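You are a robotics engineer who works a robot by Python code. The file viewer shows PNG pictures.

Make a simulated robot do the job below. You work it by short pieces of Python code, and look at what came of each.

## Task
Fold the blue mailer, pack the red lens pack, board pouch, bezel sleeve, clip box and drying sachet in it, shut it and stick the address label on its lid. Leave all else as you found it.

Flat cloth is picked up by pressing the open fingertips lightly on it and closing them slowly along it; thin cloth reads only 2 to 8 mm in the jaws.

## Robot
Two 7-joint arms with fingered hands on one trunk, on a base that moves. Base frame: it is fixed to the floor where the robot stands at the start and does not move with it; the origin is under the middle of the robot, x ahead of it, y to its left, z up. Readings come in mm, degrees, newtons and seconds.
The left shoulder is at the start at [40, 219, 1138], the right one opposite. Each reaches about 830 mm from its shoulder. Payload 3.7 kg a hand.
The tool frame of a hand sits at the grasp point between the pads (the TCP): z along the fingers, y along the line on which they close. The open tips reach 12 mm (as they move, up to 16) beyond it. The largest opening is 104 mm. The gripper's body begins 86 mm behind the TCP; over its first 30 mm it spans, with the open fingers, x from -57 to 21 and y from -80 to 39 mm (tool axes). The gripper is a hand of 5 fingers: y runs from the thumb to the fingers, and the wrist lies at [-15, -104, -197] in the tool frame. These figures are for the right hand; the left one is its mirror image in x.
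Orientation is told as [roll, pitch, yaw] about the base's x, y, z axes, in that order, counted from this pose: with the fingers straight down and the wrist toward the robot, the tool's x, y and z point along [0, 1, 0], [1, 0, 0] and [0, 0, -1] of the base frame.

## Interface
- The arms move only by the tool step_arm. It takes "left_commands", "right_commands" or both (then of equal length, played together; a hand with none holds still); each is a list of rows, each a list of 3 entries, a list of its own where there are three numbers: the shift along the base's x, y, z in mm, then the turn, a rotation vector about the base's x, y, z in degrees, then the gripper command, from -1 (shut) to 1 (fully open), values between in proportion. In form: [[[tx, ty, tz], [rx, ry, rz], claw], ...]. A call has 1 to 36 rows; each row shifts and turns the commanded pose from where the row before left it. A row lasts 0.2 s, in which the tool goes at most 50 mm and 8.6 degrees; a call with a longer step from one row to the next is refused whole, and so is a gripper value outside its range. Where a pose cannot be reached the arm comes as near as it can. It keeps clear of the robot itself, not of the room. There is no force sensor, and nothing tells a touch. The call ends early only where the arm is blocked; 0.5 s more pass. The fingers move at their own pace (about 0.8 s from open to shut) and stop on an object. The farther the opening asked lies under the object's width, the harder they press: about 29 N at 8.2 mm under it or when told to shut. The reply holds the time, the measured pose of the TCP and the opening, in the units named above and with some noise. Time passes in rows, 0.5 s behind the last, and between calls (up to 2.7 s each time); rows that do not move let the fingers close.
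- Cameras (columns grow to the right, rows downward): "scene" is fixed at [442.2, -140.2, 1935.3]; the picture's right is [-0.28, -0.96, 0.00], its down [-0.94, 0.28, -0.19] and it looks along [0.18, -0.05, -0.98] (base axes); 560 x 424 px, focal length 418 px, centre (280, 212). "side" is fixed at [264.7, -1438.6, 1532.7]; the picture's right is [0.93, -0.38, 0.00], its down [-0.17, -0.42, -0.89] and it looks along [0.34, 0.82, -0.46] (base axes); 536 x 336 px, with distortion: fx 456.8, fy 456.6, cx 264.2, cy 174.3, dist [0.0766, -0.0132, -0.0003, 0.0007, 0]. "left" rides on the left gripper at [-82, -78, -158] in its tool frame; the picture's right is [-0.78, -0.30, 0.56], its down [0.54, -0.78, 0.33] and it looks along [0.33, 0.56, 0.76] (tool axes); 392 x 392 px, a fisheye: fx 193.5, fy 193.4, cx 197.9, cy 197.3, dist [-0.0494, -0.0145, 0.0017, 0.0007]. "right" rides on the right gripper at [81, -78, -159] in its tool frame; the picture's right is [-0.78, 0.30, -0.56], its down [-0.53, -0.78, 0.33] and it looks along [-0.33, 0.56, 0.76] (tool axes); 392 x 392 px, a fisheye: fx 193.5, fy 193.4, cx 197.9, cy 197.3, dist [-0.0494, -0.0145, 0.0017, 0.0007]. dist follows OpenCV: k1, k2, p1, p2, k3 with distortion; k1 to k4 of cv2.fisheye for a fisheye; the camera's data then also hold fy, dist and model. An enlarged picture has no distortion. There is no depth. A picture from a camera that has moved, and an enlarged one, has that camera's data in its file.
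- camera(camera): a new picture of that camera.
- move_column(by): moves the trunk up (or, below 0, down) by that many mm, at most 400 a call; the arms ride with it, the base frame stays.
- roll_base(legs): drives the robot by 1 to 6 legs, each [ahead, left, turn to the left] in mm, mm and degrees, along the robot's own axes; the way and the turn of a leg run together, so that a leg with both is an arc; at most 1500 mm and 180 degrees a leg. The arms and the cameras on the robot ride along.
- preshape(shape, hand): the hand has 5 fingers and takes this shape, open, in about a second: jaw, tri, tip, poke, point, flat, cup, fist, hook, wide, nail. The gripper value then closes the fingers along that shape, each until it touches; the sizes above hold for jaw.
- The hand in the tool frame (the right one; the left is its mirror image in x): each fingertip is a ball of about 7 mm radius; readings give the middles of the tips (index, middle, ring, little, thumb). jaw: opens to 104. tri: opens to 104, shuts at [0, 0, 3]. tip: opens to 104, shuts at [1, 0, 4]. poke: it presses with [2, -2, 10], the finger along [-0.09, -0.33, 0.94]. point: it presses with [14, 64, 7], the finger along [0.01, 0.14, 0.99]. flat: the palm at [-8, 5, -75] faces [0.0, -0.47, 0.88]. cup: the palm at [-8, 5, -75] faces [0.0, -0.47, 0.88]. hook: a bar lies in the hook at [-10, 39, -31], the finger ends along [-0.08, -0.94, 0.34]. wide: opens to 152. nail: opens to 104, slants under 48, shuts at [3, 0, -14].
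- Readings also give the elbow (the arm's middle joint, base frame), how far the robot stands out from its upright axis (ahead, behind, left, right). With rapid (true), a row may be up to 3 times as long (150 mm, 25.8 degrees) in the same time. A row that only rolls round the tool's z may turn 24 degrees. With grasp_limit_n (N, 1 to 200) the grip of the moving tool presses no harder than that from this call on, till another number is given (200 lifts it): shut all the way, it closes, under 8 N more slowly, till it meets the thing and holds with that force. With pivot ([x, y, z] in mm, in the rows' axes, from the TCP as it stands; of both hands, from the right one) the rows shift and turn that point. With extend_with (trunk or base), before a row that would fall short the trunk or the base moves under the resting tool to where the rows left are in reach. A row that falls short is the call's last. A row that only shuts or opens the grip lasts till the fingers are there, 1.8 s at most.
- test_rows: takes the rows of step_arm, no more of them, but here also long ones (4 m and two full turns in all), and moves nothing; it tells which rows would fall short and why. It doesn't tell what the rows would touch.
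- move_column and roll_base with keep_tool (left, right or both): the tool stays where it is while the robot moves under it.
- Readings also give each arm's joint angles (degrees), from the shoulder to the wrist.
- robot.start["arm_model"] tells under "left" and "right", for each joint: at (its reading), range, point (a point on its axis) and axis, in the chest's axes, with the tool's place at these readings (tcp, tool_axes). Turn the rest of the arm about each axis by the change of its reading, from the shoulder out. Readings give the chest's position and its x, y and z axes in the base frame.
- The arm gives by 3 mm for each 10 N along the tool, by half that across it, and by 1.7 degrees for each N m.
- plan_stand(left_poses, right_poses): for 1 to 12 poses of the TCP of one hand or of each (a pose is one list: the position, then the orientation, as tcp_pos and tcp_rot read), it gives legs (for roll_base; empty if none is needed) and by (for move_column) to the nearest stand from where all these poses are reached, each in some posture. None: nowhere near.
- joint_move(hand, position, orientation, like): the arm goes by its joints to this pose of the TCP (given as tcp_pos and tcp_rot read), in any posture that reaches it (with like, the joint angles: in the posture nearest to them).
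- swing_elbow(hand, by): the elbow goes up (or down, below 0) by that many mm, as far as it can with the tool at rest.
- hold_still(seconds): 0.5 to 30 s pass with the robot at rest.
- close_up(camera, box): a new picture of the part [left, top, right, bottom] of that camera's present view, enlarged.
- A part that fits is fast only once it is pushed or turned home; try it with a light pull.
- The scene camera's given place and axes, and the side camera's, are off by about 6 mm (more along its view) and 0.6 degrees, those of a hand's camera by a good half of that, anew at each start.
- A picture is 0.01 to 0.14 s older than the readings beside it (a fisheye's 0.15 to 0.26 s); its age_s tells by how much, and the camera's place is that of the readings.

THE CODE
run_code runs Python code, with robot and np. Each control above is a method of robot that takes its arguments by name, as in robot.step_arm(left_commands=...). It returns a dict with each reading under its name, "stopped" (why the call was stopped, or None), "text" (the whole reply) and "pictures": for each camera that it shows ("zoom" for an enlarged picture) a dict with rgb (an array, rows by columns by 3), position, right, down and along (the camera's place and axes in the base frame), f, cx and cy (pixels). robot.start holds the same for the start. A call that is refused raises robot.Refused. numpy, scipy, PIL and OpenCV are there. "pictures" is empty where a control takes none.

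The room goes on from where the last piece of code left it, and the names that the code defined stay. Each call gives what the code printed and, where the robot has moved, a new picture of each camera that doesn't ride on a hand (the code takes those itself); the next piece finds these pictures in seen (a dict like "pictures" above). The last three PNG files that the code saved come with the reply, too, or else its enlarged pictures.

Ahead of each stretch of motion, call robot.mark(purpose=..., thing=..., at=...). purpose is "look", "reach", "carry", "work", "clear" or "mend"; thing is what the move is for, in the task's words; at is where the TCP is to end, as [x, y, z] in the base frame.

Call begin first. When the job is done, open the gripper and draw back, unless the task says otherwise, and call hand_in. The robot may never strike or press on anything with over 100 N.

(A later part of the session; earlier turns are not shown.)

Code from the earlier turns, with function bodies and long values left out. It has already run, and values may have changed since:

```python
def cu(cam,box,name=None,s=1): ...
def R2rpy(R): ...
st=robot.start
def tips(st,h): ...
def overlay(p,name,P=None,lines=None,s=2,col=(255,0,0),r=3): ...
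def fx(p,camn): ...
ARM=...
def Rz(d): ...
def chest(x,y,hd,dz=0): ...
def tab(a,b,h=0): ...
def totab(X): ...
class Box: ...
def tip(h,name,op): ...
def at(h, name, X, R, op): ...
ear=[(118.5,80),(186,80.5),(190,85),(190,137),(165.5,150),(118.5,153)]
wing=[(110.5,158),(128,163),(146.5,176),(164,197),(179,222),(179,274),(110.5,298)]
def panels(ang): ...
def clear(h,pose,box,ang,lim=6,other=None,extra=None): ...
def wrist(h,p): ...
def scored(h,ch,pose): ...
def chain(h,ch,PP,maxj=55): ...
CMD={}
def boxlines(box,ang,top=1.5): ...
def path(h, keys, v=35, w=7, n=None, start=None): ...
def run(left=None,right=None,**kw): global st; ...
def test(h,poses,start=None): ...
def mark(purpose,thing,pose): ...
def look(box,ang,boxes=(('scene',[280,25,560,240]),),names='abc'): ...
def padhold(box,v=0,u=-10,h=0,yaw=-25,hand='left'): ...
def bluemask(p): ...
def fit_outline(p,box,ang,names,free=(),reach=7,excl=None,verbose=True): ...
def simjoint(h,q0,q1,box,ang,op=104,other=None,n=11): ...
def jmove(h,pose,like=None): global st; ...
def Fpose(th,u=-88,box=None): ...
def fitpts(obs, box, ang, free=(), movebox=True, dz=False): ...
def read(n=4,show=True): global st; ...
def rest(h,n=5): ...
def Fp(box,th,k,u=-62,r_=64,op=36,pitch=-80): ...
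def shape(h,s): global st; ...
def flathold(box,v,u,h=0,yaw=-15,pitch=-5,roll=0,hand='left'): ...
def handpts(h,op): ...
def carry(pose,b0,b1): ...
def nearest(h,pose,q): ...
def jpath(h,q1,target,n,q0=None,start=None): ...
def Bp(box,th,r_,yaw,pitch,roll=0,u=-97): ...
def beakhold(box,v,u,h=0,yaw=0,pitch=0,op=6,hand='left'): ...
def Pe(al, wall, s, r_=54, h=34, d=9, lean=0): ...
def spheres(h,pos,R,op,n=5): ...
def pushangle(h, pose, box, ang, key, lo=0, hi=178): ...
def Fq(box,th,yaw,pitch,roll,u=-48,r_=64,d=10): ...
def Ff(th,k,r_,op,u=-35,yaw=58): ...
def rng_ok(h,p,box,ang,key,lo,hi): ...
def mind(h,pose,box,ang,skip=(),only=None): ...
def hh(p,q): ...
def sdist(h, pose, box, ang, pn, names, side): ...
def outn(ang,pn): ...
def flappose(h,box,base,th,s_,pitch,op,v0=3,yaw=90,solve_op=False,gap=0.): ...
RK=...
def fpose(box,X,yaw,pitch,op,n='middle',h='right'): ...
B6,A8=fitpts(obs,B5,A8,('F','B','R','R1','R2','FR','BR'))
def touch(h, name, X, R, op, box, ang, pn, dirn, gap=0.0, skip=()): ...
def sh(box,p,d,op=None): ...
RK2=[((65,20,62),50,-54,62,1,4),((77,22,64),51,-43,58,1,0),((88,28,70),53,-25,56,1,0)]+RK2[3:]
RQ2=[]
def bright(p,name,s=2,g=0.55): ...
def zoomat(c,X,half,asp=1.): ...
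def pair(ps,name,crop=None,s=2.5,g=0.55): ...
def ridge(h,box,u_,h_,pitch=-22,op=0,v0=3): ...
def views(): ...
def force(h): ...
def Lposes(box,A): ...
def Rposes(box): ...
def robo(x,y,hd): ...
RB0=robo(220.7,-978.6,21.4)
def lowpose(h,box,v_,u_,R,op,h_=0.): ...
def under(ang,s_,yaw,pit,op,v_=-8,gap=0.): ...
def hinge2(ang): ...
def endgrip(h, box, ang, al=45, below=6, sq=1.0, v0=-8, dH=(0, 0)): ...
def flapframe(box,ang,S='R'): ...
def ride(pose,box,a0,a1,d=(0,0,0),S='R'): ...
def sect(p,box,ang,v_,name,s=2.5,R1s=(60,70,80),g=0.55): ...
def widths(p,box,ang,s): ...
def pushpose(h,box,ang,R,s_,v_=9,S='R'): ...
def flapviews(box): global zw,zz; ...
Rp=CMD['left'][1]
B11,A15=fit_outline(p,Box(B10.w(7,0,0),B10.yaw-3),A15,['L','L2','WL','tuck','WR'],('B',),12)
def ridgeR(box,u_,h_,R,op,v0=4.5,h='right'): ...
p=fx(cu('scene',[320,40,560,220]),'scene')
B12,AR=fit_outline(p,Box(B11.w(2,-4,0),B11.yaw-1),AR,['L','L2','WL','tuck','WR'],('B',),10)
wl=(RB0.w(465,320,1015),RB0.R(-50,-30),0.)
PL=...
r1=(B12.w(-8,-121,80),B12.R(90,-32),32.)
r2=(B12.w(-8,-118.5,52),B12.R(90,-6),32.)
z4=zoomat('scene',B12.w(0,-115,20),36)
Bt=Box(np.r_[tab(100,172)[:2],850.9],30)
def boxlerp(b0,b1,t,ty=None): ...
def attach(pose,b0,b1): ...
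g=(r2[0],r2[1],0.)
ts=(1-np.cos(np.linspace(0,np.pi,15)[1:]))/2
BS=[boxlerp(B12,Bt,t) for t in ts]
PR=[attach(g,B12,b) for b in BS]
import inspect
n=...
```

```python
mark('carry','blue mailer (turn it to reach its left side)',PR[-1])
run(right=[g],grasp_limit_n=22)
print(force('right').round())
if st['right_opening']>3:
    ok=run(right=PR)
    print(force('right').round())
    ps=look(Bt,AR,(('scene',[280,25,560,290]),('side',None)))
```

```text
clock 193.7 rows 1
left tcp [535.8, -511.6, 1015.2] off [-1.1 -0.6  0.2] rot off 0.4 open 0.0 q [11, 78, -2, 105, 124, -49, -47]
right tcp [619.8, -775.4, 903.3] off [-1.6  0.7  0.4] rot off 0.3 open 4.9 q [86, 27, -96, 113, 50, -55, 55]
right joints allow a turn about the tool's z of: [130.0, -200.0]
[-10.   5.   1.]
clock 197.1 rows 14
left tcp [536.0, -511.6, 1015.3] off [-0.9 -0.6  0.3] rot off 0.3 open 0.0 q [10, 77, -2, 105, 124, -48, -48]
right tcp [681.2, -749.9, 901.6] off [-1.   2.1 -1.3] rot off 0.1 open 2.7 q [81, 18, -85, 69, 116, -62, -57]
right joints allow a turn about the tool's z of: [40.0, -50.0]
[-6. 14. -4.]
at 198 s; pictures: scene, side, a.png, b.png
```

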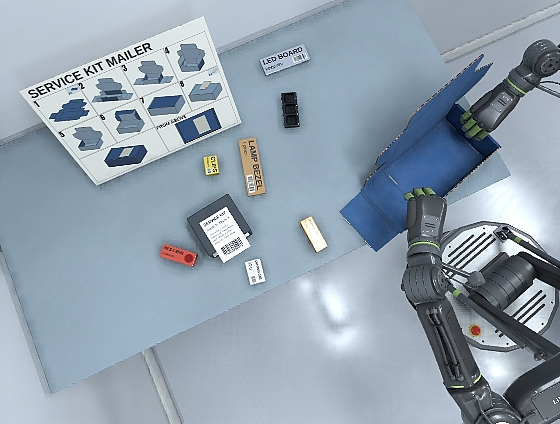

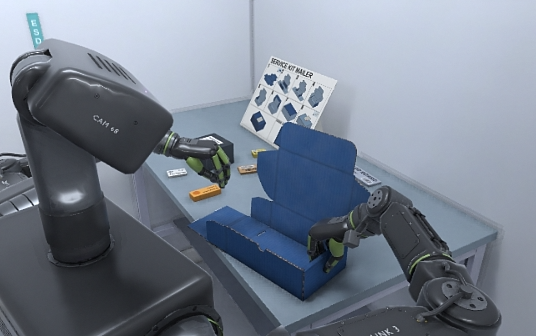

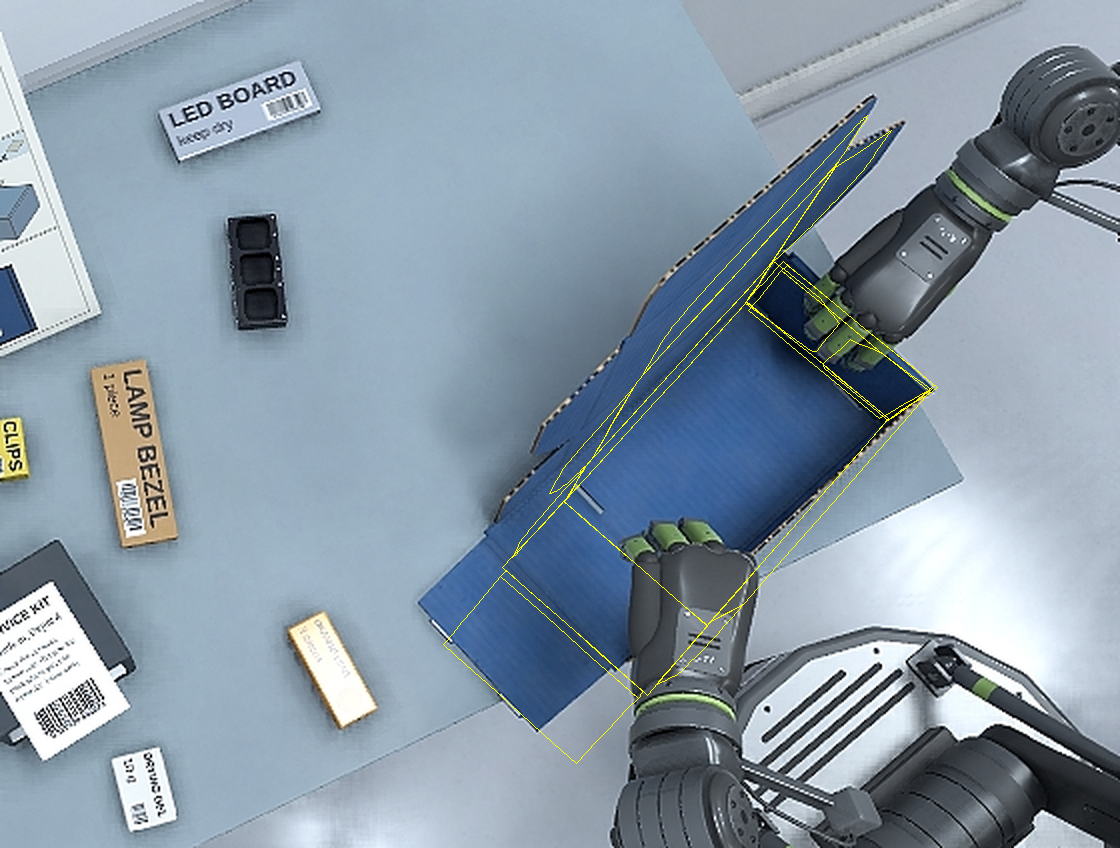

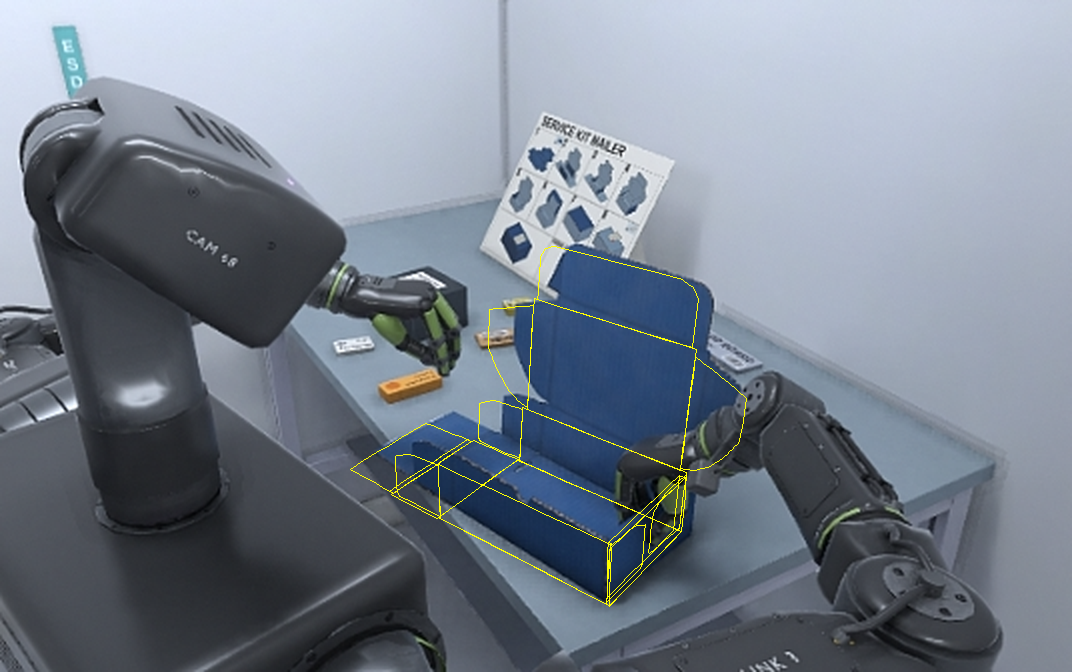

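```python
pa,pb=ps
Bx,Ax=fitpts([(pa,419,603,2,'L2',2),(pa,538,730,2,'L2',3),(pa,934,388,2,'R',3),(pb,609,603,2,'base',0)],Bt,AR)
print(panels(AR)['L2'],panels(AR)['R'])
Bx,Ax=fit_outline(pa,Bx,AR,['L2','L'],(),5)
for v,u in [(-71,282),(71,282),(-78,200),(-77,122),(-77,-122),(77,-122)]: print(v,u,np.round(totab(Bx.w(v,u,0))))
overlay(pa,'a.png',lines=boxlines(Bx,AR,0),s=2); overlay(pb,'b.png',lines=boxlines(Bx,AR,0),s=2)
print(Bx.l(np.array(st['right_tcp_pos'])))
```

```text
fit [643.7, -643.0, 24.8] res [-0.3 -0.7  0.7  0.4 -0.6 -0.  -0.3  0.5]
[[-74.  207.   -1.5]
 [ 74.  207.   -1.5]
 [ 71.  282.   -1.5]
 [-71.  282.   -1.5]] [[ -78.  -122.    -1.5]
 [  78.  -122.    -1.5]
 [  78.  -122.    76.5]
 [ -78.  -122.    76.5]]
fit [642.51, -641.48, 24.63] n 44 med 0.22
-71 282 [-35. 424.   3.]
71 282 [101. 465.   3.]
-78 200 [-18. 344.   3.]
-77 122 [  5. 269.   3.]
-77 -122 [74. 35.  3.]
77 -122 [221.  79.   3.]
[ -10.  -114.7   50.7]
at 198 s; pictures: a.png, b.png
```

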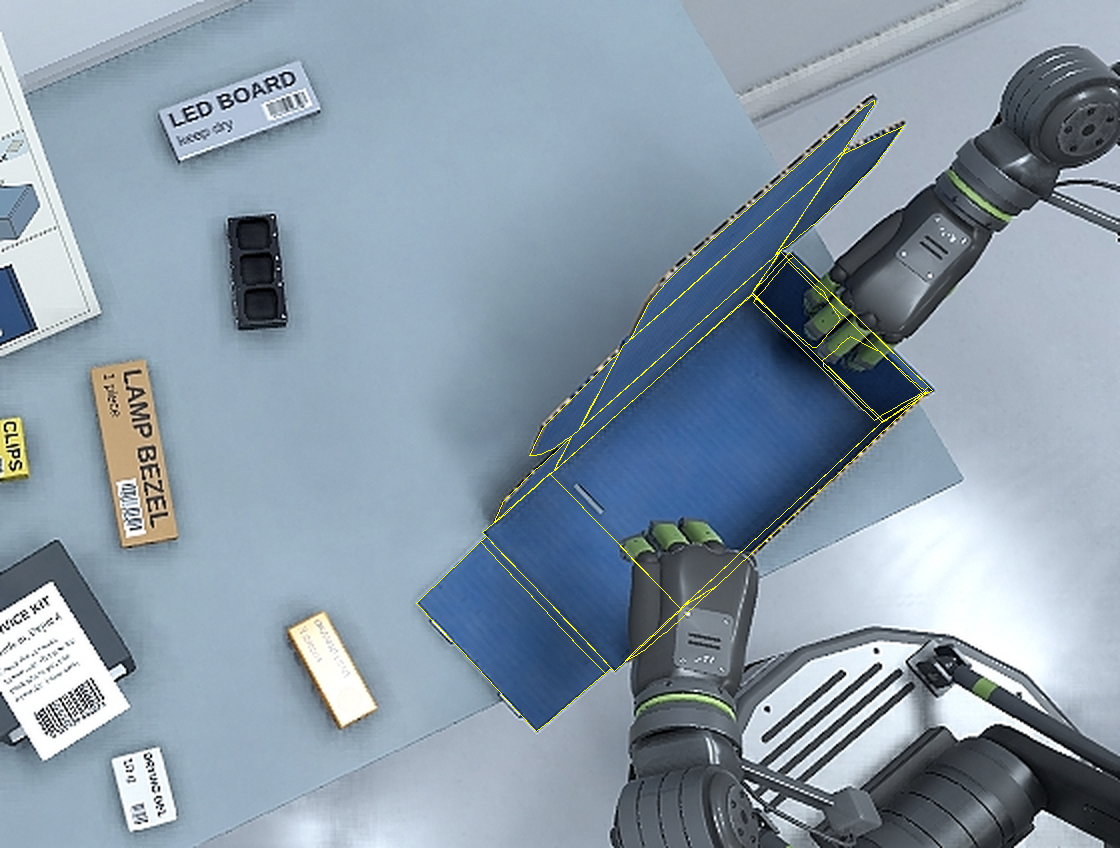

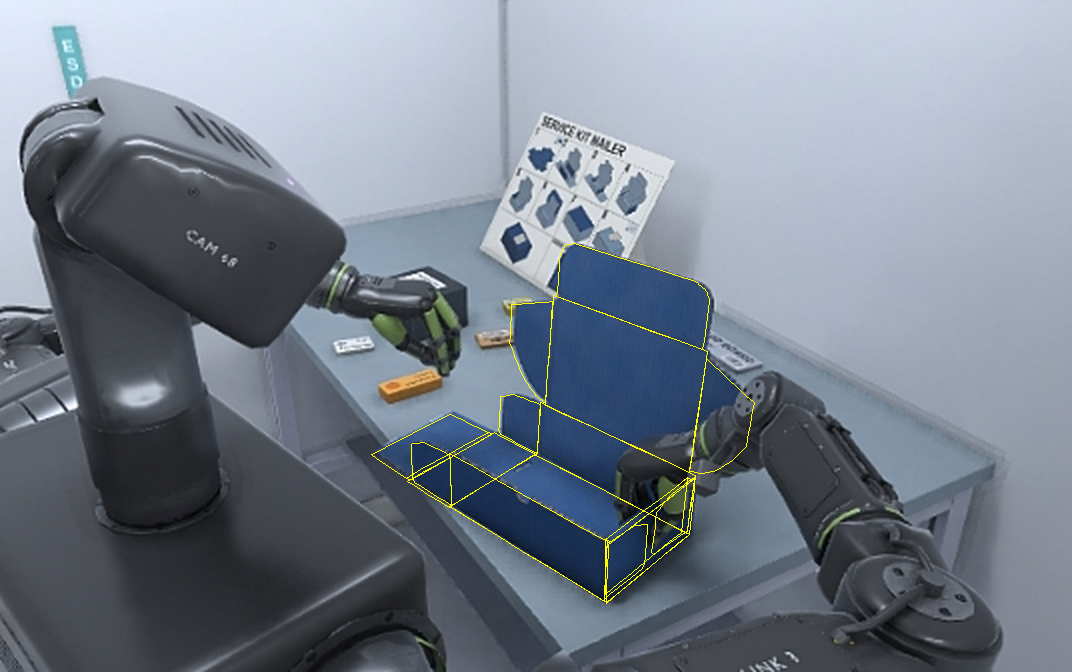

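```python
print(RK); print(RK2); print(AR); print(ear); print(wing)
def desc(box,p):
    e=R2rpy(Rz(-box.yaw)@p[1]); return box.l(p[0]).round(1).tolist(),np.round(e).tolist(),round(p[2])
for n in ['f2','k0','ap1','ap0','fo']:
    try: print(n,desc(B6,globals()[n]))
    except Exception as e: print(n,e)
for p in RQ2: 
    try: print(desc(B6,p))
    except Exception as e: print(e)
print(st['text'])
```

```text
[((0, 0, 0), 56, -78, 90, 0), ((20, 9, 8), 56, -70, 90, 0), ((45, 14, 13), 56, -58, 90, 0), ((70, 16, 15), 55, -45, 86, 0), ((90, 18, 16), 54, -34, 80, 0), ((90, 33, 28), 54, -27, 76, 0), ((90, 48, 42), 53, -17, 60, 1), ((90, 64, 55), 51, -6, 55, 1), ((90, 78, 67), 50, 0, 40, 1), ((90, 88, 78), 49, 1, 22, 1), ((90, 93, 87), 48, 1, 12, 1)]
[((65, 20, 62), 50, -54, 62, 1, 4), ((77, 22, 64), 51, -43, 58, 1, 0), ((88, 28, 70), 53, -25, 56, 1, 0), ((90, 38, 80), 53, -10, 55, 1, 0), ((90, 47, 89), 52, -4, 48, 1, 0), ((90, 56, 96), 51, 0, 38, 1, 0), ((90, 68, 97), 50, 1, 26, 1, 0), ((90, 80, 96), 49, 1, 14, 1, 0)]
{'F': 91, 'B': np.float64(84.85928233736556), 'WR': 8, 'R': 90, 'R1': 90, 'R2': 90, 'FR': 90, 'BR': 90}
[(118.5, 80), (186, 80.5), (190, 85), (190, 137), (165.5, 150), (118.5, 153)]
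[(110.5, 158), (128, 163), (146.5, 176), (164, 197), (179, 222), (179, 274), (110.5, 298)]
f2 ([-115.4, -46.7, 54.1], [0.0, -55.0, 56.0], 0)
k0 ([-8.0, -143.2, 84.7], [0.0, -54.0, 90.0], 58)
ap1 ([-14.0, -173.2, 84.7], [0.0, -54.0, 90.0], 78)
ap0 ([-70.0, -198.0, 64.0], [0.0, -55.0, 80.0], 50)
fo ([-128.0, -140.0, 56.0], [0.0, -55.0, 64.0], 10)
matmul: Input operand 1 does not have enough dimensions (has 0, gufunc core with signature (n?,k),(k,m?)->(n?,m?) requires 1)
matmul: Input operand 1 does not have enough dimensions (has 0, gufunc core with signature (n?,k),(k,m?)->(n?,m?) requires 1)
matmul: Input operand 1 does not have enough dimensions (has 0, gufunc core with signature (n?,k),(k,m?)->(n?,m?) requires 1)
matmul: Input operand 1 does not have enough dimensions (has 0, gufunc core with signature (n?,k),(k,m?)->(n?,m?) requires 1)
matmul: Input operand 1 does not have enough dimensions (has 0, gufunc core with signature (n?,k),(k,m?)->(n?,m?) requires 1)
matmul: Input operand 1 does not have enough dimensions (has 0, gufunc core with signature (n?,k),(k,m?)->(n?,m?) requires 1)
matmul: Input operand 1 does not have enough dimensions (has 0, gufunc core with signature (n?,k),(k,m?)->(n?,m?) requires 1)
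matmul: Input operand 1 does not have enough dimensions (has 0, gufunc core with signature (n?,k),(k,m?)->(n?,m?) requires 1)
clock: 197.1
left_tcp_pos: [536.0, -511.6, 1015.3]
left_tcp_rot: [-0.1, -29.7, -28.5]
left_opening: 0.0
left_shape: jaw
left_fingertips: [[-7.8, 1.2, 3.1], [11.6, 3.8, 5.0], [28.4, 3.8, 0.2], [43.1, 6.9, -11.4], [1.5, 3.5, 0.5]]
left_joint angles: [10.1, 77.3, -1.5, 105.4, 123.8, -48.4, -47.6]
left_elbow: [92.7, -460.8, 1080.1]
right_tcp_pos: [681.2, -749.9, 901.6]
right_tcp_rot: [0.0, -6.1, 120.1]
right_opening: 2.7
right_shape: jaw
right_fingertips: [[9.8, 5.8, 3.9], [-9.6, 4.8, 3.9], [-27.0, 3.8, -0.7], [-41.3, 3.6, -13.5], [0.5, -13.2, 3.7]]
right_joint angles: [80.6, 17.5, -84.8, 68.7, 115.7, -61.6, -57.2]
right_elbow: [649.1, -1128.1, 1100.4]
right joints allow a turn about the tool's z of: [40.0, -50.0]
trunk travel left (down, up): [-380.0, 91.0]
robot x, y, heading: [220.7, -978.6, 21.4]
stands out: [601.0, 354.0, 597.0, 363.0]
chest position: [219.9, -975.6, 1146.7]
chest axes: [[0.9304, 0.3666, -0.002], [-0.3666, 0.9304, -0.0017], [0.0013, 0.0023, 1.0]]
at 198 s; pictures: none, as the robot has not moved
```

```python
AE=dict(AR,BL=87,FL=88)
# (wall,strip,flap), s, pitch, op, solve, gap, v0
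LK=[((0,0,0),60,-76,40,0,0,-46),((14,9,8),58,-70,50,0,0,-44),((30,10,9),54,-62,60,0,0,-32),((50,10,8),45,-54,70,0,0,-16),((72,9,7),32,-46,70,0,0,-6),((90,8,6),24,-40,64,0,0,-3),
    ((90,26,20),22,-38,50,0,0,-3),((90,50,21),23,-36,44,0,0,-3),((90,72,22),25,-33,38,1,1,-3),((90,92,26),29,-22,36,1,0,-3),((90,92,45),36,-10,34,1,0,-3),((90,92,62),42,-3,28,1,0,-3),((90,88,78),46,0,18,1,0,-3),((90,80,96),48,0,12,1,0,-3)]
def LQ(box,A,K=LK,yaw=90):
    return [flappose('left',box,A,th,s_,pt,op,v0=v0,yaw=yaw,solve_op=bool(so),gap=gp) for th,s_,pt,op,so,gp,v0 in K]
HR=beakhold(Bt,15,-50,-9,24,0,hand='right')
for (p,an),k in zip(LQ(Bt,AE),LK):
    print(k[0],desc(Bt,p),'thumb',Bt.l(p[0]+p[1]@tip('left','thumb',p[2])).round(),clear('left',p,Bt,an,lim=8,other=HR))
LP_=Lposes(Bt,AR)
for key,als in (('BL',(-10,25,60,95,134)),('FL',(-14,25,60,95,130))):
    for p,al in zip(LP_[key],als):
        an=dict(AR,BL=87 if key=='FL' else 0); an[key]=max(al,0)
        print(key,al,desc(Bt,p),clear('left',p,Bt,an,lim=10,other=HR))
print(clear('right',HR,Bt,AR,lim=25))
```

```text
(0, 0, 0) ([-57.0, 277.4, -55.4], [-0.0, -76.0, -90.0], 40) thumb [-57. 281. -83.] ['L2:middle -0']
(14, 9, 8) ([-55.0, 277.6, 6.2], [0.0, -70.0, -90.0], 50) thumb [-55. 286. -25.] ['L2:middle -0']
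(30, 10, 9) ([-43.0, 261.5, 43.2], [-0.0, -62.0, -90.0], 60) thumb [-43. 277.   9.] ['L2:middle 0']
(50, 10, 8) ([-27.0, 230.6, 70.5], [0.0, -54.0, -90.0], 70) thumb [-27. 253.  35.] ['L2:indexN 0']
(72, 9, 7) ([-17.0, 191.4, 84.0], [-0.0, -46.0, -90.0], 70) thumb [-17. 219.  52.] ['L2:indexN 0']
(90, 8, 6) ([-14.0, 158.5, 87.7], [0.0, -40.0, -90.0], 64) thumb [-14. 187.  61.] ['L2:middleN 0']
(90, 26, 20) ([-14.0, 138.6, 90.0], [-0.0, -38.0, -90.0], 50) thumb [-14. 163.  68.] ['L2:middleN -0']
(90, 50, 21) ([-14.0, 123.9, 84.6], [0.0, -36.0, -90.0], 44) thumb [-14. 146.  65.] ['L2:middleN -0']
(90, 72, 22) ([-14.0, 112.7, 75.6], [-0.0, -33.0, -90.0], 36) thumb [-14. 133.  60.] ['FL:thumb 2', 'L:thumb 1', 'L2:middle -0']
(90, 92, 26) ([-14.0, 109.3, 65.0], [-0.0, -22.0, -90.0], 35) thumb [-14. 132.  53.] ['FL:thumb 1', 'L:thumb 0', 'L1:thumb 8', 'L2:middle 0']
(90, 92, 45) ([-14.0, 108.0, 55.8], [-0.0, -10.0, -90.0], 34) thumb [-14. 132.  49.] ['FL:thumb 1', 'L:thumb 0', 'L1:thumb 4', 'L2:middle -0']
(90, 92, 62) ([-14.0, 109.9, 45.3], [0.0, -3.0, -90.0], 28) thumb [-14. 132.  41.] ['FL:thumb 1', 'L:thumb 0', 'L1:thumb 2', 'L2:middle -0']
(90, 88, 78) ([-14.0, 113.0, 38.2], [0.0, 0.0, -90.0], 22) thumb [-14. 132.  35.] ['FL:thumb 1', 'L:thumb 0', 'L1:thumb 2', 'L2:middle 0']
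(90, 80, 96) ([-14.0, 116.8, 34.4], [0.0, 0.0, -90.0], 14) thumb [-14. 132.  32.] ['FL:thumb 1', 'L:thumb 0', 'L1:thumb 4', 'L2:middle 0']
BL -10 ([102.7, 177.6, 31.5], [0.0, -48.0, -100.0], 0) ['BL:index 1']
BL 25 ([68.2, 179.7, 31.7], [0.0, -46.0, -92.0], 0) ['BL:index -3']
BL 60 ([37.6, 162.9, 32.0], [-0.0, -44.0, -75.0], 0) ['BL:indexN -2']
BL 95 ([21.8, 132.6, 32.4], [-0.0, -41.0, -55.0], 0) ['BL:indexN -1']
BL 134 ([28.3, 96.3, 32.8], [0.0, -38.0, -36.0], 0) ['FL:palm1 10', 'BL:middle 1']
FL -14 ([-85.7, 139.3, 69.2], [-0.0, -37.0, -66.0], 70) ['F:index 6']
FL 25 ([-52.4, 140.6, 69.2], [-0.0, -37.0, -72.0], 70) ['FL:thumb 0']
FL 60 ([-30.2, 121.4, 69.2], [0.0, -37.0, -82.0], 70) ['FL:thumb -0']
FL 95 ([-24.7, 90.6, 69.2], [0.0, -37.0, -94.0], 70) ['FL:thumb -1']
FL 130 ([-37.6, 59.4, 69.2], [0.0, -37.0, -104.0], 70) ['FL:thumb -1']
['base:middle -6', 'B:ring 15', 'lid:ring 20', 'BR:little 23', 'R:palm2 25', 'R1:palm2 19', 'R2:little 19', 'table:middleN -6', 'frame:middleN -6']
at 198 s; pictures: none, as the robot has not moved
```

```python
LQt=[p for p,_ in LQ(Bt,AE)]
seqL=LP_['BL']+LP_['FL']+[(Bt.w(-80,180,110),Bt.R(-85,-45),60.),(Bt.w(-90,300,40),Bt.R(-90,-62),50.)]+LQt+[ridge('left',Bt,116,80,-48,10.5,v0=-3)]
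seqR=[(Bt.w(-20,-50,150),Bt.R(24,0),6.),HR,(Bt.w(2,104,24.5),Bt.R(20,-10,28),6.)]
res=[]
for x in (0,60,120,180):
  for y in (-620,-540,-460,-380):
    for hd in (-20,-5,10,25):
      for dz in (0,60):
        ch=chest(x,y,hd,dz)
        sr,_=chain('right',ch,seqR,70)
        if sr<3: continue
        sl,_=chain('left',ch,seqL,60)
        res.append((round(min(sl,sr),1),round(sl,1),round(sr,1),x,y,hd,dz))
res.sort(reverse=True)
for r_ in res[:20]: print(r_)
```

```text
(np.float64(24.4), np.float64(24.4), np.float64(51.5), 60, -540, 10, 60)
(np.float64(22.1), np.float64(22.1), np.float64(25.0), 120, -540, 25, 60)
(np.float64(20.4), np.float64(20.4), np.float64(51.4), 60, -620, 10, 60)
(np.float64(19.8), np.float64(19.8), np.float64(41.3), 60, -380, -5, 60)
(np.float64(19.8), np.float64(19.8), np.float64(23.4), 120, -620, 25, 60)
(np.float64(19.5), np.float64(19.5), np.float64(50.1), 60, -460, 10, 0)
(np.float64(18.6), np.float64(18.6), np.float64(55.6), 60, -460, 10, 60)
(np.float64(18.4), np.float64(18.4), np.float64(52.0), 60, -540, 10, 0)
(np.float64(18.3), np.float64(18.3), np.float64(24.7), 0, -540, -5, 0)
(np.float64(17.6), np.float64(17.6), np.float64(43.9), 60, -380, -5, 0)
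(np.float64(17.4), np.float64(17.4), np.float64(25.2), 120, -540, 25, 0)
(np.float64(17.0), np.float64(17.0), np.float64(51.3), 60, -460, -5, 60)
(np.float64(16.9), np.float64(16.9), np.float64(53.7), 0, -540, 10, 0)
(np.float64(15.3), np.float64(15.3), np.float64(49.0), 0, -460, 10, 0)
(np.float64(15.2), np.float64(15.2), np.float64(40.1), 120, -460, 10, 60)
(np.float64(15.1), np.float64(15.1), np.float64(38.7), 60, -540, 25, 0)
(np.float64(14.4), np.float64(14.4), np.float64(19.9), 0, -620, -5, 0)
(np.float64(14.2), np.float64(22.4), np.float64(14.2), 0, -460, -5, 0)
(np.float64(14.0), np.float64(14.0), np.float64(52.6), 60, -620, 10, 0)
(np.float64(13.7), np.float64(13.7), np.float64(46.5), 60, -540, -5, 60)
at 198 s; pictures: none, as the robot has not moved
```

```python
for dz in (0,60):
    ch=chest(60,-540,10,dz)
    wl2=attach(CMD['left'],RB0,robo(60,-540,10)); wl2=(wl2[0]+[0,0,dz],wl2[1],0.)
    sc,sol=chain('left',ch,seqL,60)
    print(dz,sc,desc(Bt,wl2))
    for p,(q,e,m) in zip(seqL,sol): print(desc(Bt,p),q.round().astype(int).tolist(),e.round().tolist(),round(m), round(np.linalg.norm(wrist('left',p)-(ch[0]+ch[1]@[40,219,0]))))
print(ARM['left']['rng'])
sc,sol=chain('right',ch,seqR,70)
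for p,(q,e,m) in zip(seqR,sol): print(desc(Bt,p),q.round().astype(int).tolist(),e.round().tolist(),round(m))
```

```text
0 18.40747635859444 ([105.6, 517.9, 164.1], [0.0, -30.0, -70.0], 0)
([102.7, 177.6, 31.5], [0.0, -48.0, -100.0], 0) [77, 27, -107, 58, 18, 49, 60] [319.0, -146.0, 1063.0] 34 550
([68.2, 179.7, 31.7], [0.0, -46.0, -92.0], 0) [72, 36, -99, 80, 15, 27, 57] [285.0, -107.0, 1052.0] 36 489
([37.6, 162.9, 32.0], [-0.0, -44.0, -75.0], 0) [55, 37, -79, 100, 0, -8, 62] [249.0, -107.0, 990.0] 44 419
([21.8, 132.6, 32.4], [-0.0, -41.0, -55.0], 0) [46, 26, -73, 108, -12, -43, 65] [257.0, -163.0, 938.0] 36 390
([28.3, 96.3, 32.8], [0.0, -38.0, -36.0], 0) [42, 7, -68, 99, -22, -66, 64] [274.0, -258.0, 907.0] 30 423
([-85.7, 139.3, 69.2], [-0.0, -37.0, -66.0], 70) [15, 5, -41, 125, 12, -58, 5] [154.0, -288.0, 834.0] 19 316
([-52.4, 140.6, 69.2], [-0.0, -37.0, -72.0], 70) [16, 2, -31, 119, 29, -59, -13] [166.0, -298.0, 837.0] 25 343
([-30.2, 121.4, 69.2], [0.0, -37.0, -82.0], 70) [23, 2, -27, 107, 47, -60, -26] [204.0, -294.0, 853.0] 25 391
([-24.7, 90.6, 69.2], [0.0, -37.0, -94.0], 70) [31, -2, -26, 93, 61, -64, -41] [244.0, -305.0, 876.0] 21 446
([-37.6, 59.4, 69.2], [0.0, -37.0, -104.0], 70) [39, -3, -31, 81, 73, -64, -49] [277.0, -306.0, 903.0] 20 486
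([-80.0, 180.0, 110.0], [-0.0, -45.0, -85.0], 60) [13, 4, -19, 125, 55, -64, -30] [148.0, -289.0, 832.0] 19 316
([-90.0, 300.0, 40.0], [-0.0, -62.0, -90.0], 50) [-10, 4, 6, 117, 99, -72, -74] [27.0, -301.0, 822.0] 27 353
([-57.0, 277.4, -55.4], [-0.0, -76.0, -90.0], 40) [-2, 3, 2, 80, 119, -79, -108] [71.0, -301.0, 820.0] 26 491
([-55.0, 277.6, 6.2], [0.0, -70.0, -90.0], 50) [-4, 3, 3, 99, 109, -72, -90] [60.0, -300.0, 820.0] 26 427
([-43.0, 261.5, 43.2], [-0.0, -62.0, -90.0], 60) [1, 8, -2, 107, 100, -64, -74] [80.0, -270.0, 823.0] 31 392
([-27.0, 230.6, 70.5], [0.0, -54.0, -90.0], 70) [9, 6, -5, 110, 84, -66, -59] [128.0, -276.0, 829.0] 29 381
([-17.0, 191.4, 84.0], [-0.0, -46.0, -90.0], 70) [19, 7, -13, 108, 73, -64, -46] [176.0, -263.0, 845.0] 30 387
([-14.0, 158.5, 87.7], [0.0, -40.0, -90.0], 64) [27, 8, -22, 105, 66, -63, -37] [212.0, -255.0, 864.0] 31 400
([-14.0, 138.6, 90.0], [-0.0, -38.0, -90.0], 50) [29, 5, -23, 103, 62, -64, -35] [228.0, -270.0, 870.0] 28 409
([-14.0, 123.9, 84.6], [0.0, -36.0, -90.0], 44) [31, 2, -24, 100, 59, -65, -34] [237.0, -282.0, 873.0] 25 419
([-14.0, 112.7, 75.6], [-0.0, -33.0, -90.0], 36) [32, 0, -25, 98, 56, -67, -33] [244.0, -294.0, 877.0] 23 428
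([-14.0, 109.3, 65.0], [-0.0, -22.0, -90.0], 35) [39, 1, -31, 95, 51, -73, -25] [273.0, -287.0, 900.0] 24 440
([-14.0, 108.0, 55.8], [-0.0, -10.0, -90.0], 34) [46, 0, -37, 89, 48, -81, -19] [302.0, -291.0, 929.0] 23 460
([-14.0, 109.9, 45.3], [0.0, -3.0, -90.0], 28) [51, 0, -42, 85, 49, -83, -16] [317.0, -288.0, 949.0] 23 475
([-14.0, 113.0, 38.2], [0.0, 0.0, -90.0], 22) [51, -1, -42, 83, 48, -85, -16] [319.0, -294.0, 951.0] 22 480
([-14.0, 116.8, 34.4], [0.0, 0.0, -90.0], 14) [51, -1, -42, 84, 48, -85, -16] [317.0, -291.0, 948.0] 22 477
([-14.0, 127.1, 73.6], [-0.0, -48.0, -90.0], 10) [24, 5, -23, 99, 73, -53, -48] [203.0, -273.0, 856.0] 28 425
60 24.421681698516675 ([105.6, 517.9, 224.1], [0.0, -30.0, -70.0], 0)
([102.7, 177.6, 31.5], [0.0, -48.0, -100.0], 0) [69, 21, -106, 46, 18, 55, 56] [323.0, -174.0, 1084.0] 37 574
([68.2, 179.7, 31.7], [0.0, -46.0, -92.0], 0) [70, 31, -107, 72, 29, 34, 43] [297.0, -128.0, 1096.0] 40 516
([37.6, 162.9, 32.0], [-0.0, -44.0, -75.0], 0) [43, 33, -71, 92, 44, -2, 8] [227.0, -130.0, 1001.0] 47 449
([21.8, 132.6, 32.4], [-0.0, -41.0, -55.0], 0) [25, 17, -53, 100, -11, -31, 41] [188.0, -220.0, 922.0] 40 420
([28.3, 96.3, 32.8], [0.0, -38.0, -36.0], 0) [32, 5, -63, 92, -32, -56, 64] [232.0, -279.0, 931.0] 28 449
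([-85.7, 139.3, 69.2], [-0.0, -37.0, -66.0], 70) [12, 11, -45, 119, 9, -45, 8] [131.0, -260.0, 892.0] 25 343
([-52.4, 140.6, 69.2], [-0.0, -37.0, -72.0], 70) [13, 8, -35, 113, 31, -46, -14] [142.0, -271.0, 893.0] 31 368
([-30.2, 121.4, 69.2], [0.0, -37.0, -82.0], 70) [21, 7, -32, 102, 52, -48, -31] [184.0, -269.0, 907.0] 30 414
([-24.7, 90.6, 69.2], [0.0, -37.0, -94.0], 70) [32, 7, -37, 88, 72, -49, -46] [236.0, -262.0, 937.0] 30 466
([-37.6, 59.4, 69.2], [0.0, -37.0, -104.0], 70) [40, 4, -43, 75, 86, -51, -58] [274.0, -272.0, 964.0] 27 505
([-80.0, 180.0, 110.0], [-0.0, -45.0, -85.0], 60) [6, 4, -19, 119, 59, -57, -42] [110.0, -292.0, 884.0] 25 342
([-90.0, 300.0, 40.0], [-0.0, -62.0, -90.0], 50) [-11, 4, 5, 106, 102, -74, -87] [19.0, -303.0, 883.0] 27 397
([-57.0, 277.4, -55.4], [-0.0, -76.0, -90.0], 40) [3, 3, 2, 63, 121, -85, -119] [95.0, -297.0, 882.0] 26 540
([-55.0, 277.6, 6.2], [0.0, -70.0, -90.0], 50) [-3, 3, 3, 86, 112, -76, -102] [65.0, -300.0, 880.0] 26 472
([-43.0, 261.5, 43.2], [-0.0, -62.0, -90.0], 60) [-1, 2, 2, 97, 99, -71, -86] [77.0, -302.0, 880.0] 25 431
([-27.0, 230.6, 70.5], [0.0, -54.0, -90.0], 70) [6, 6, -5, 102, 89, -65, -71] [109.0, -281.0, 885.0] 29 413
([-17.0, 191.4, 84.0], [-0.0, -46.0, -90.0], 70) [16, 12, -19, 102, 81, -55, -56] [153.0, -240.0, 902.0] 35 412
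([-14.0, 158.5, 87.7], [0.0, -40.0, -90.0], 64) [23, 13, -27, 100, 73, -53, -45] [191.0, -234.0, 919.0] 36 421
([-14.0, 138.6, 90.0], [-0.0, -38.0, -90.0], 50) [26, 10, -29, 98, 68, -54, -42] [207.0, -248.0, 922.0] 33 428
([-14.0, 123.9, 84.6], [0.0, -36.0, -90.0], 44) [27, 7, -30, 96, 65, -55, -41] [217.0, -260.0, 925.0] 30 437
([-14.0, 112.7, 75.6], [-0.0, -33.0, -90.0], 36) [29, 5, -31, 93, 61, -57, -39] [225.0, -271.0, 928.0] 28 446
([-14.0, 109.3, 65.0], [-0.0, -22.0, -90.0], 35) [36, 5, -37, 91, 54, -63, -29] [255.0, -266.0, 949.0] 28 455
([-14.0, 108.0, 55.8], [-0.0, -10.0, -90.0], 34) [43, 4, -43, 86, 50, -70, -21] [287.0, -272.0, 977.0] 27 471
([-14.0, 109.9, 45.3], [0.0, -3.0, -90.0], 28) [48, 4, -49, 82, 51, -73, -17] [305.0, -271.0, 997.0] 27 484
([-14.0, 113.0, 38.2], [0.0, 0.0, -90.0], 22) [49, 2, -49, 80, 50, -75, -17] [307.0, -278.0, 998.0] 25 490
([-14.0, 116.8, 34.4], [0.0, 0.0, -90.0], 14) [48, 3, -49, 81, 50, -75, -17] [304.0, -274.0, 995.0] 26 488
([-14.0, 127.1, 73.6], [-0.0, -48.0, -90.0], 10) [25, 14, -35, 92, 88, -39, -59] [196.0, -229.0, 923.0] 37 451
[[ -66.  170.]
 [ -23.  147.]
 [-147.  147.]
 [   2.  144.]
 [-164.  164.]
 [-115.  115.]
 [-172.  172.]]
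([-20.0, -50.0, 150.0], [0.0, 0.0, 24.0], 6) [79, 59, -74, 92, 92, -60, -13] [361.0, -975.0, 1168.0] 52
([15.0, -50.0, 5.0], [0.0, 0.0, 24.0], 6) [63, 48, -74, 77, 87, -47, -23] [378.0, -935.0, 1100.0] 67
([2.0, 104.0, 24.5], [28.0, -10.0, 20.0], 6) [49, 44, -60, 87, 99, -44, -14] [360.0, -921.0, 1046.0] 57
at 198 s; pictures: none, as the robot has not moved
```

```python
def chain2(h,ch,PP,maxj=55,j6=None,q0=None):
    L=[]
    for p in PP:
        Q,EL,m=scored(h,ch,p)
        if len(Q)==0: return -99,None
        if j6 is not None: m=np.minimum(m,j6*Q[:,5]-5)
        L.append((Q,EL,m))
    V=L[0][2].copy(); BK=[]
    if q0 is not None: V=np.where(np.abs(L[0][0]-q0).max(1)<maxj,V,-97)
    for a,b in zip(L[:-1],L[1:]):
        D=np.abs(a[0][:,None]-b[0][None]).max(2); M=np.where(D<maxj,V[:,None],-98)-D*0.002
        BK.append(M.argmax(0)); V=np.minimum(M.max(0),b[2])
    i=V.argmax(); sc=V[i]; idx=[i]
    for bk in BK[::-1]: i=bk[i]; idx.append(i)
    return sc,[(l[0][i],l[1][i],l[2][i]) for l,i in zip(L,idx[::-1])]
BLk=[(-10,-90,-44),(25,-86,-42),(60,-72,-40),(95,-55,-38),(130,-38,-36)]
BLp=[at('left','index',Bt.w(Pe(al,1,1,55,34)),Bt.R(y,p),0) for al,y,p in BLk]
for p,(al,_,_) in zip(BLp,BLk): print(al,clear('left',p,Bt,dict(AR,BL=max(al,0)),lim=15,other=HR),mind('left',p,Bt,dict(AR,BL=max(al,0)),only=['WL','lid']))
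seq2=BLp+seqL[5:]
res=[]
for x in (30,80,130):
  for y in (-580,-520,-460,-400):
    for hd in (-10,0,10,20):
      for dz in (0,40,80):
        ch=chest(x,y,hd,dz)
        sr,_=chain('right',ch,seqR,70)
        if sr<3: continue
        sl,_=chain2('left',ch,seq2,60,-1)
        res.append((round(min(sl,sr),1),round(sl,1),round(sr,1),x,y,hd,dz))
res.sort(reverse=True)
for r_ in res[:10]: print(np.array(r_))
_,_,_,x,y,hd,dz=res[0]; ch=chest(x,y,hd,dz); sc,sol=chain2('left',ch,seq2,60,-1)
for p,(q,e,m) in list(zip(seq2,sol))[:14]: print(desc(Bt,p),q.round().astype(int).tolist(),e.round().tolist(),round(m))
```

```text
-10 ['BL:index -2'] (np.float64(31.664209199597053), 'WL:middle')
25 ['BL:index -5'] (np.float64(24.085839848525488), 'WL:middle')
60 ['BL:indexN -1'] (np.float64(27.48218126166074), 'WL:ring')
95 ['BL:indexN -0'] (np.float64(31.581737017422455), 'WL:ring')
130 ['FL:palm1 15', 'BL:middle 1'] (np.float64(27.944946567956002), 'WL:ring')
[  28.9   28.9   54.8   30.  -520.    10.    40. ]
[  25.6   25.6   53.1   30.  -520.    10.     0. ]
[  25.5   25.5   46.6   30.  -520.     0.    80. ]
[  25.3   25.3   57.4   30.  -580.    10.    40. ]
[  23.9   23.9   36.9   80.  -580.    20.    80. ]
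[  23.6   23.6   57.4   30.  -580.    10.    80. ]
[  23.5   23.5   50.8   30.  -580.    20.     0. ]
[  23.5   23.5   46.9   80.  -520.    10.    80. ]
[  23.3   23.3   57.    30.  -520.    10.    80. ]
[  22.9   22.9   36.9   80.  -580.    20.    40. ]
([101.4, 178.9, 32.0], [0.0, -44.0, -90.0], 0) [51, 20, -56, 58, 133, -40, -88] [257.0, -166.0, 994.0] 31
([67.3, 180.4, 32.3], [-0.0, -42.0, -86.0], 0) [33, 11, -27, 75, 88, -48, -65] [207.0, -216.0, 924.0] 31
([37.1, 163.2, 32.6], [-0.0, -40.0, -72.0], 0) [24, 8, -30, 91, 54, -37, -34] [169.0, -239.0, 896.0] 31
([21.8, 132.6, 32.8], [0.0, -38.0, -55.0], 0) [27, 8, -47, 96, 0, -36, 25] [182.0, -242.0, 902.0] 31
([26.5, 99.7, 33.1], [0.0, -36.0, -38.0], 0) [56, 7, -85, 87, -15, -62, 82] [289.0, -235.0, 1000.0] 30
([-85.7, 139.3, 69.2], [-0.0, -37.0, -66.0], 70) [39, 19, -68, 114, 0, -46, 45] [212.0, -178.0, 943.0] 30
([-52.4, 140.6, 69.2], [-0.0, -37.0, -72.0], 70) [37, 20, -59, 108, 20, -37, 22] [204.0, -177.0, 939.0] 32
([-30.2, 121.4, 69.2], [0.0, -37.0, -82.0], 70) [37, 15, -50, 96, 53, -35, -14] [218.0, -200.0, 938.0] 30
([-24.7, 90.6, 69.2], [0.0, -37.0, -94.0], 70) [48, 12, -56, 80, 85, -35, -41] [261.0, -210.0, 974.0] 30
([-37.6, 59.4, 69.2], [0.0, -37.0, -104.0], 70) [59, 8, -69, 66, 115, -36, -64] [300.0, -228.0, 1019.0] 31
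([-80.0, 180.0, 110.0], [-0.0, -45.0, -85.0], 60) [18, 12, -31, 115, 58, -47, -30] [134.0, -226.0, 885.0] 29
([-90.0, 300.0, 40.0], [-0.0, -62.0, -90.0], 50) [-6, 8, -2, 106, 103, -65, -84] [13.0, -260.0, 862.0] 31
([-57.0, 277.4, -55.4], [-0.0, -76.0, -90.0], 40) [7, 8, -13, 64, 133, -75, -122] [81.0, -250.0, 867.0] 31
([-55.0, 277.6, 6.2], [0.0, -70.0, -90.0], 50) [2, 11, -11, 86, 122, -63, -104] [55.0, -239.0, 866.0] 34
at 198 s; pictures: none, as the robot has not moved
```

```python
g2=attach(CMD['right'],Bx,Bt)
P1=path('right',[g2],v=10,w=2.5)
rel=(Bt.w(-8,-118.5,56),Bt.R(90,-6),32.)
upR=(Bt.w(-14,-112,112),Bt.R(84,-5),30.)
preR=(Bt.w(-15,-50,135),Bt.R(24,0),6.)
P2=path('right',[(rel,8),upR,preR],v=30,w=8,start=P1[-1])
for p in P2: print(desc(Bt,p),clear('right',p,Bt,AR,lim=8,other=CMD['left']))
test('right',P1+P2)
```

```text
([-8.3, -118.3, 53.5], [0.0, -6.0, 92.0], 24) ['R:thumb 6', 'R1:index 5', 'R2:index 5']
([-8.1, -118.4, 58.3], [-0.0, -6.0, 89.0], 32) []
([-10.2, -116.4, 81.8], [-0.0, -6.0, 87.0], 31) ['R:thumb 8', 'R1:thumb 8']
([-13.1, -113.2, 107.5], [-0.0, -5.0, 85.0], 30) []
([-15.1, -110.2, 114.7], [0.0, -5.0, 82.0], 29) []
([-16.7, -106.7, 118.8], [0.0, -4.0, 79.0], 28) []
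([-17.8, -102.6, 122.4], [0.0, -4.0, 75.0], 27) []
([-18.7, -97.9, 125.5], [0.0, -4.0, 70.0], 25) []
([-19.1, -92.6, 128.2], [0.0, -3.0, 65.0], 23) []
([-19.3, -86.8, 130.3], [0.0, -3.0, 60.0], 21) []
([-19.1, -80.5, 132.1], [0.0, -2.0, 53.0], 18) []
([-18.5, -73.6, 133.4], [0.0, -2.0, 47.0], 15) []
([-17.7, -66.2, 134.3], [0.0, -1.0, 40.0], 12) []
([-16.5, -58.3, 134.8], [0.0, -1.0, 32.0], 9) []
([-15.0, -50.0, 135.0], [0.0, 0.0, 24.0], 6) []
every row is in reach
right fingertips at the last pose, as now bent (base frame): [[641.0, -686.0, 982.0], [653.0, -697.0, 982.0], [666.0, -708.0, 986.0], [680.0, -716.0, 999.0], [634.0, -705.0, 983.0]]
at 200 s; pictures: scene, side
```

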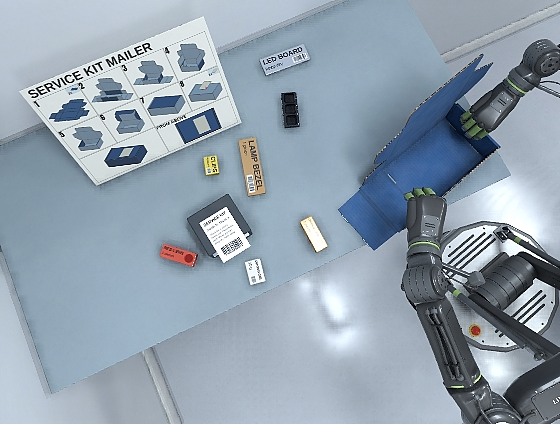

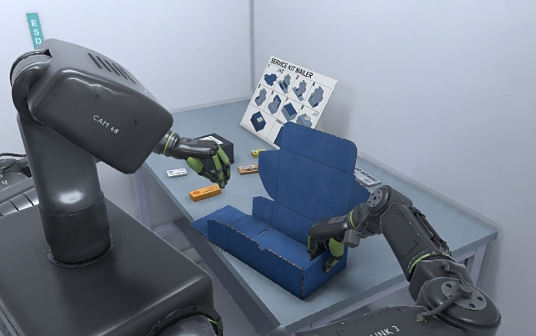

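```python
pa=fx(cu('scene',[280,25,560,290]),'scene')
Bx2,_=fit_outline(pa,Bx,AR,['L2','L'],(),12)
print(force('right').round())
g2=attach(CMD['right'],Bx2,Bt)
P1=path('right',[g2],v=10,w=2.5); print(len(P1),desc(Bt,g2))
overlay(pa,'a.png',lines=boxlines(Bx2,AR,0),s=2)
```

```text
fit [646.24, -638.92, 22.63] n 46 med 0.24
[-6. 14. -4.]
3 ([-10.3, -118.2, 52.0], [0.0, -6.0, 97.0], 0)
at 202 s; pictures: a.png
```

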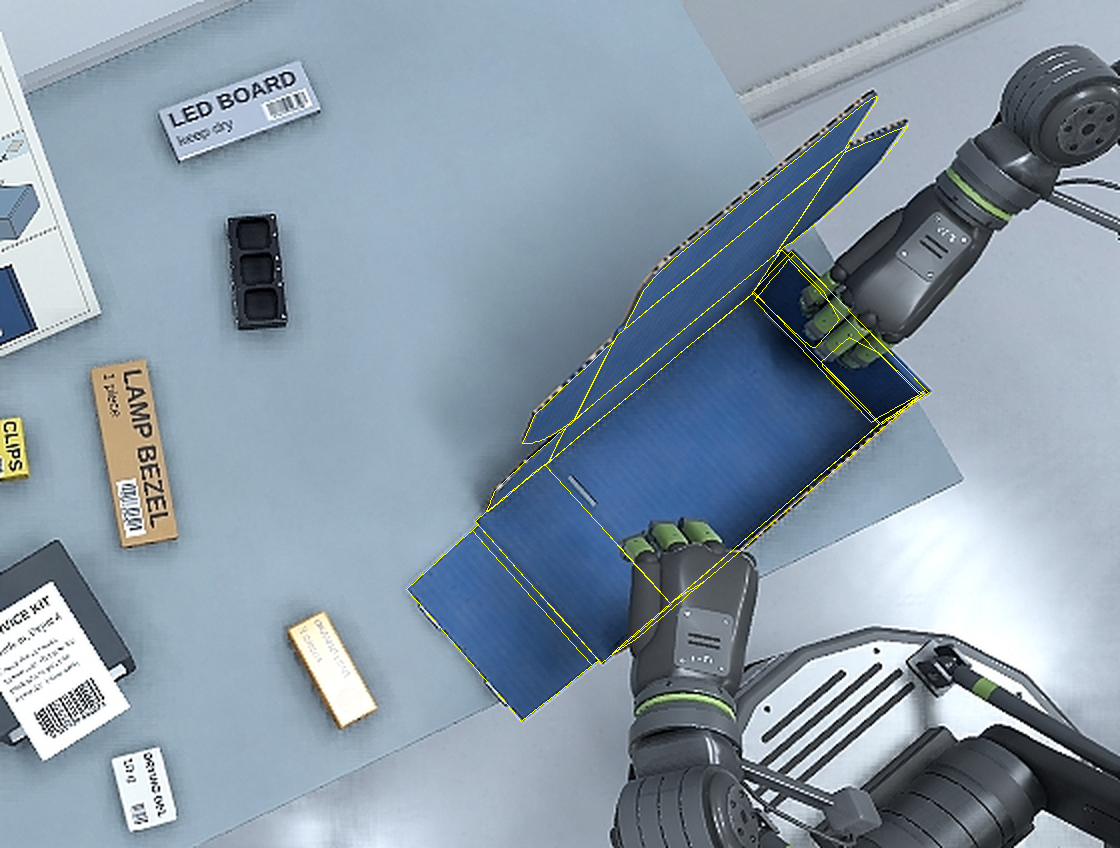

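```python
Bt2=Box(Bt.O,30.8)
g2=attach(CMD['right'],Bx2,Bt2)
P1=path('right',[g2],v=10,w=2.5)
rel0=(g2[0],g2[1],26.)
P2=path('right',[(rel,8),upR,preR],v=30,w=8,start=rel0)
mark('carry','blue mailer (turn it to reach its left side)',g2)
run(right=P1+[rel0])
pa=fx(cu('scene',[280,25,560,290]),'scene')
Bx3,_=fit_outline(pa,Bt,AR,['L2','L'],(),14)
overlay(pa,'a.png',lines=boxlines(Bx3,AR,0),s=2)
for v,u in [(-71,282),(71,282),(-78,200),(-77,122)]: print(v,u,np.round(totab(Bx3.w(v,u,0))))
print(Bx3.l(tips(st,'right')).round(1))
```

```text
clock 204.6 rows 5
left tcp [535.9, -511.5, 1015.2] off [-1.  -0.5  0.2] rot off 0.4 open 0.0 q [10, 77, -2, 105, 124, -48, -48]
right tcp [680.5, -752.6, 903.4] off [-1.  -0.4  0.5] rot off 0.2 open 25.7 q [80, 14, -83, 62, 118, -69, -67]
right joints allow a turn about the tool's z of: [210.0, -40.0]
fit [-3359.91, -2524.36, 25.09] n 0 med nan
-71 282 [-4267.  -870.     3.]
71 282 [-4131.  -828.     3.]
-78 200 [-4250.  -950.     3.]
-77 122 [-4226. -1024.     3.]
[[4400.4  -91.    50.7]
 [4416.3  -85.9   50.3]
 [4432.4  -83.3   54. ]
 [4446.9  -79.2   67.1]
 [4414.7 -130.2   47. ]]
at 205 s; pictures: scene, side, a.png
```

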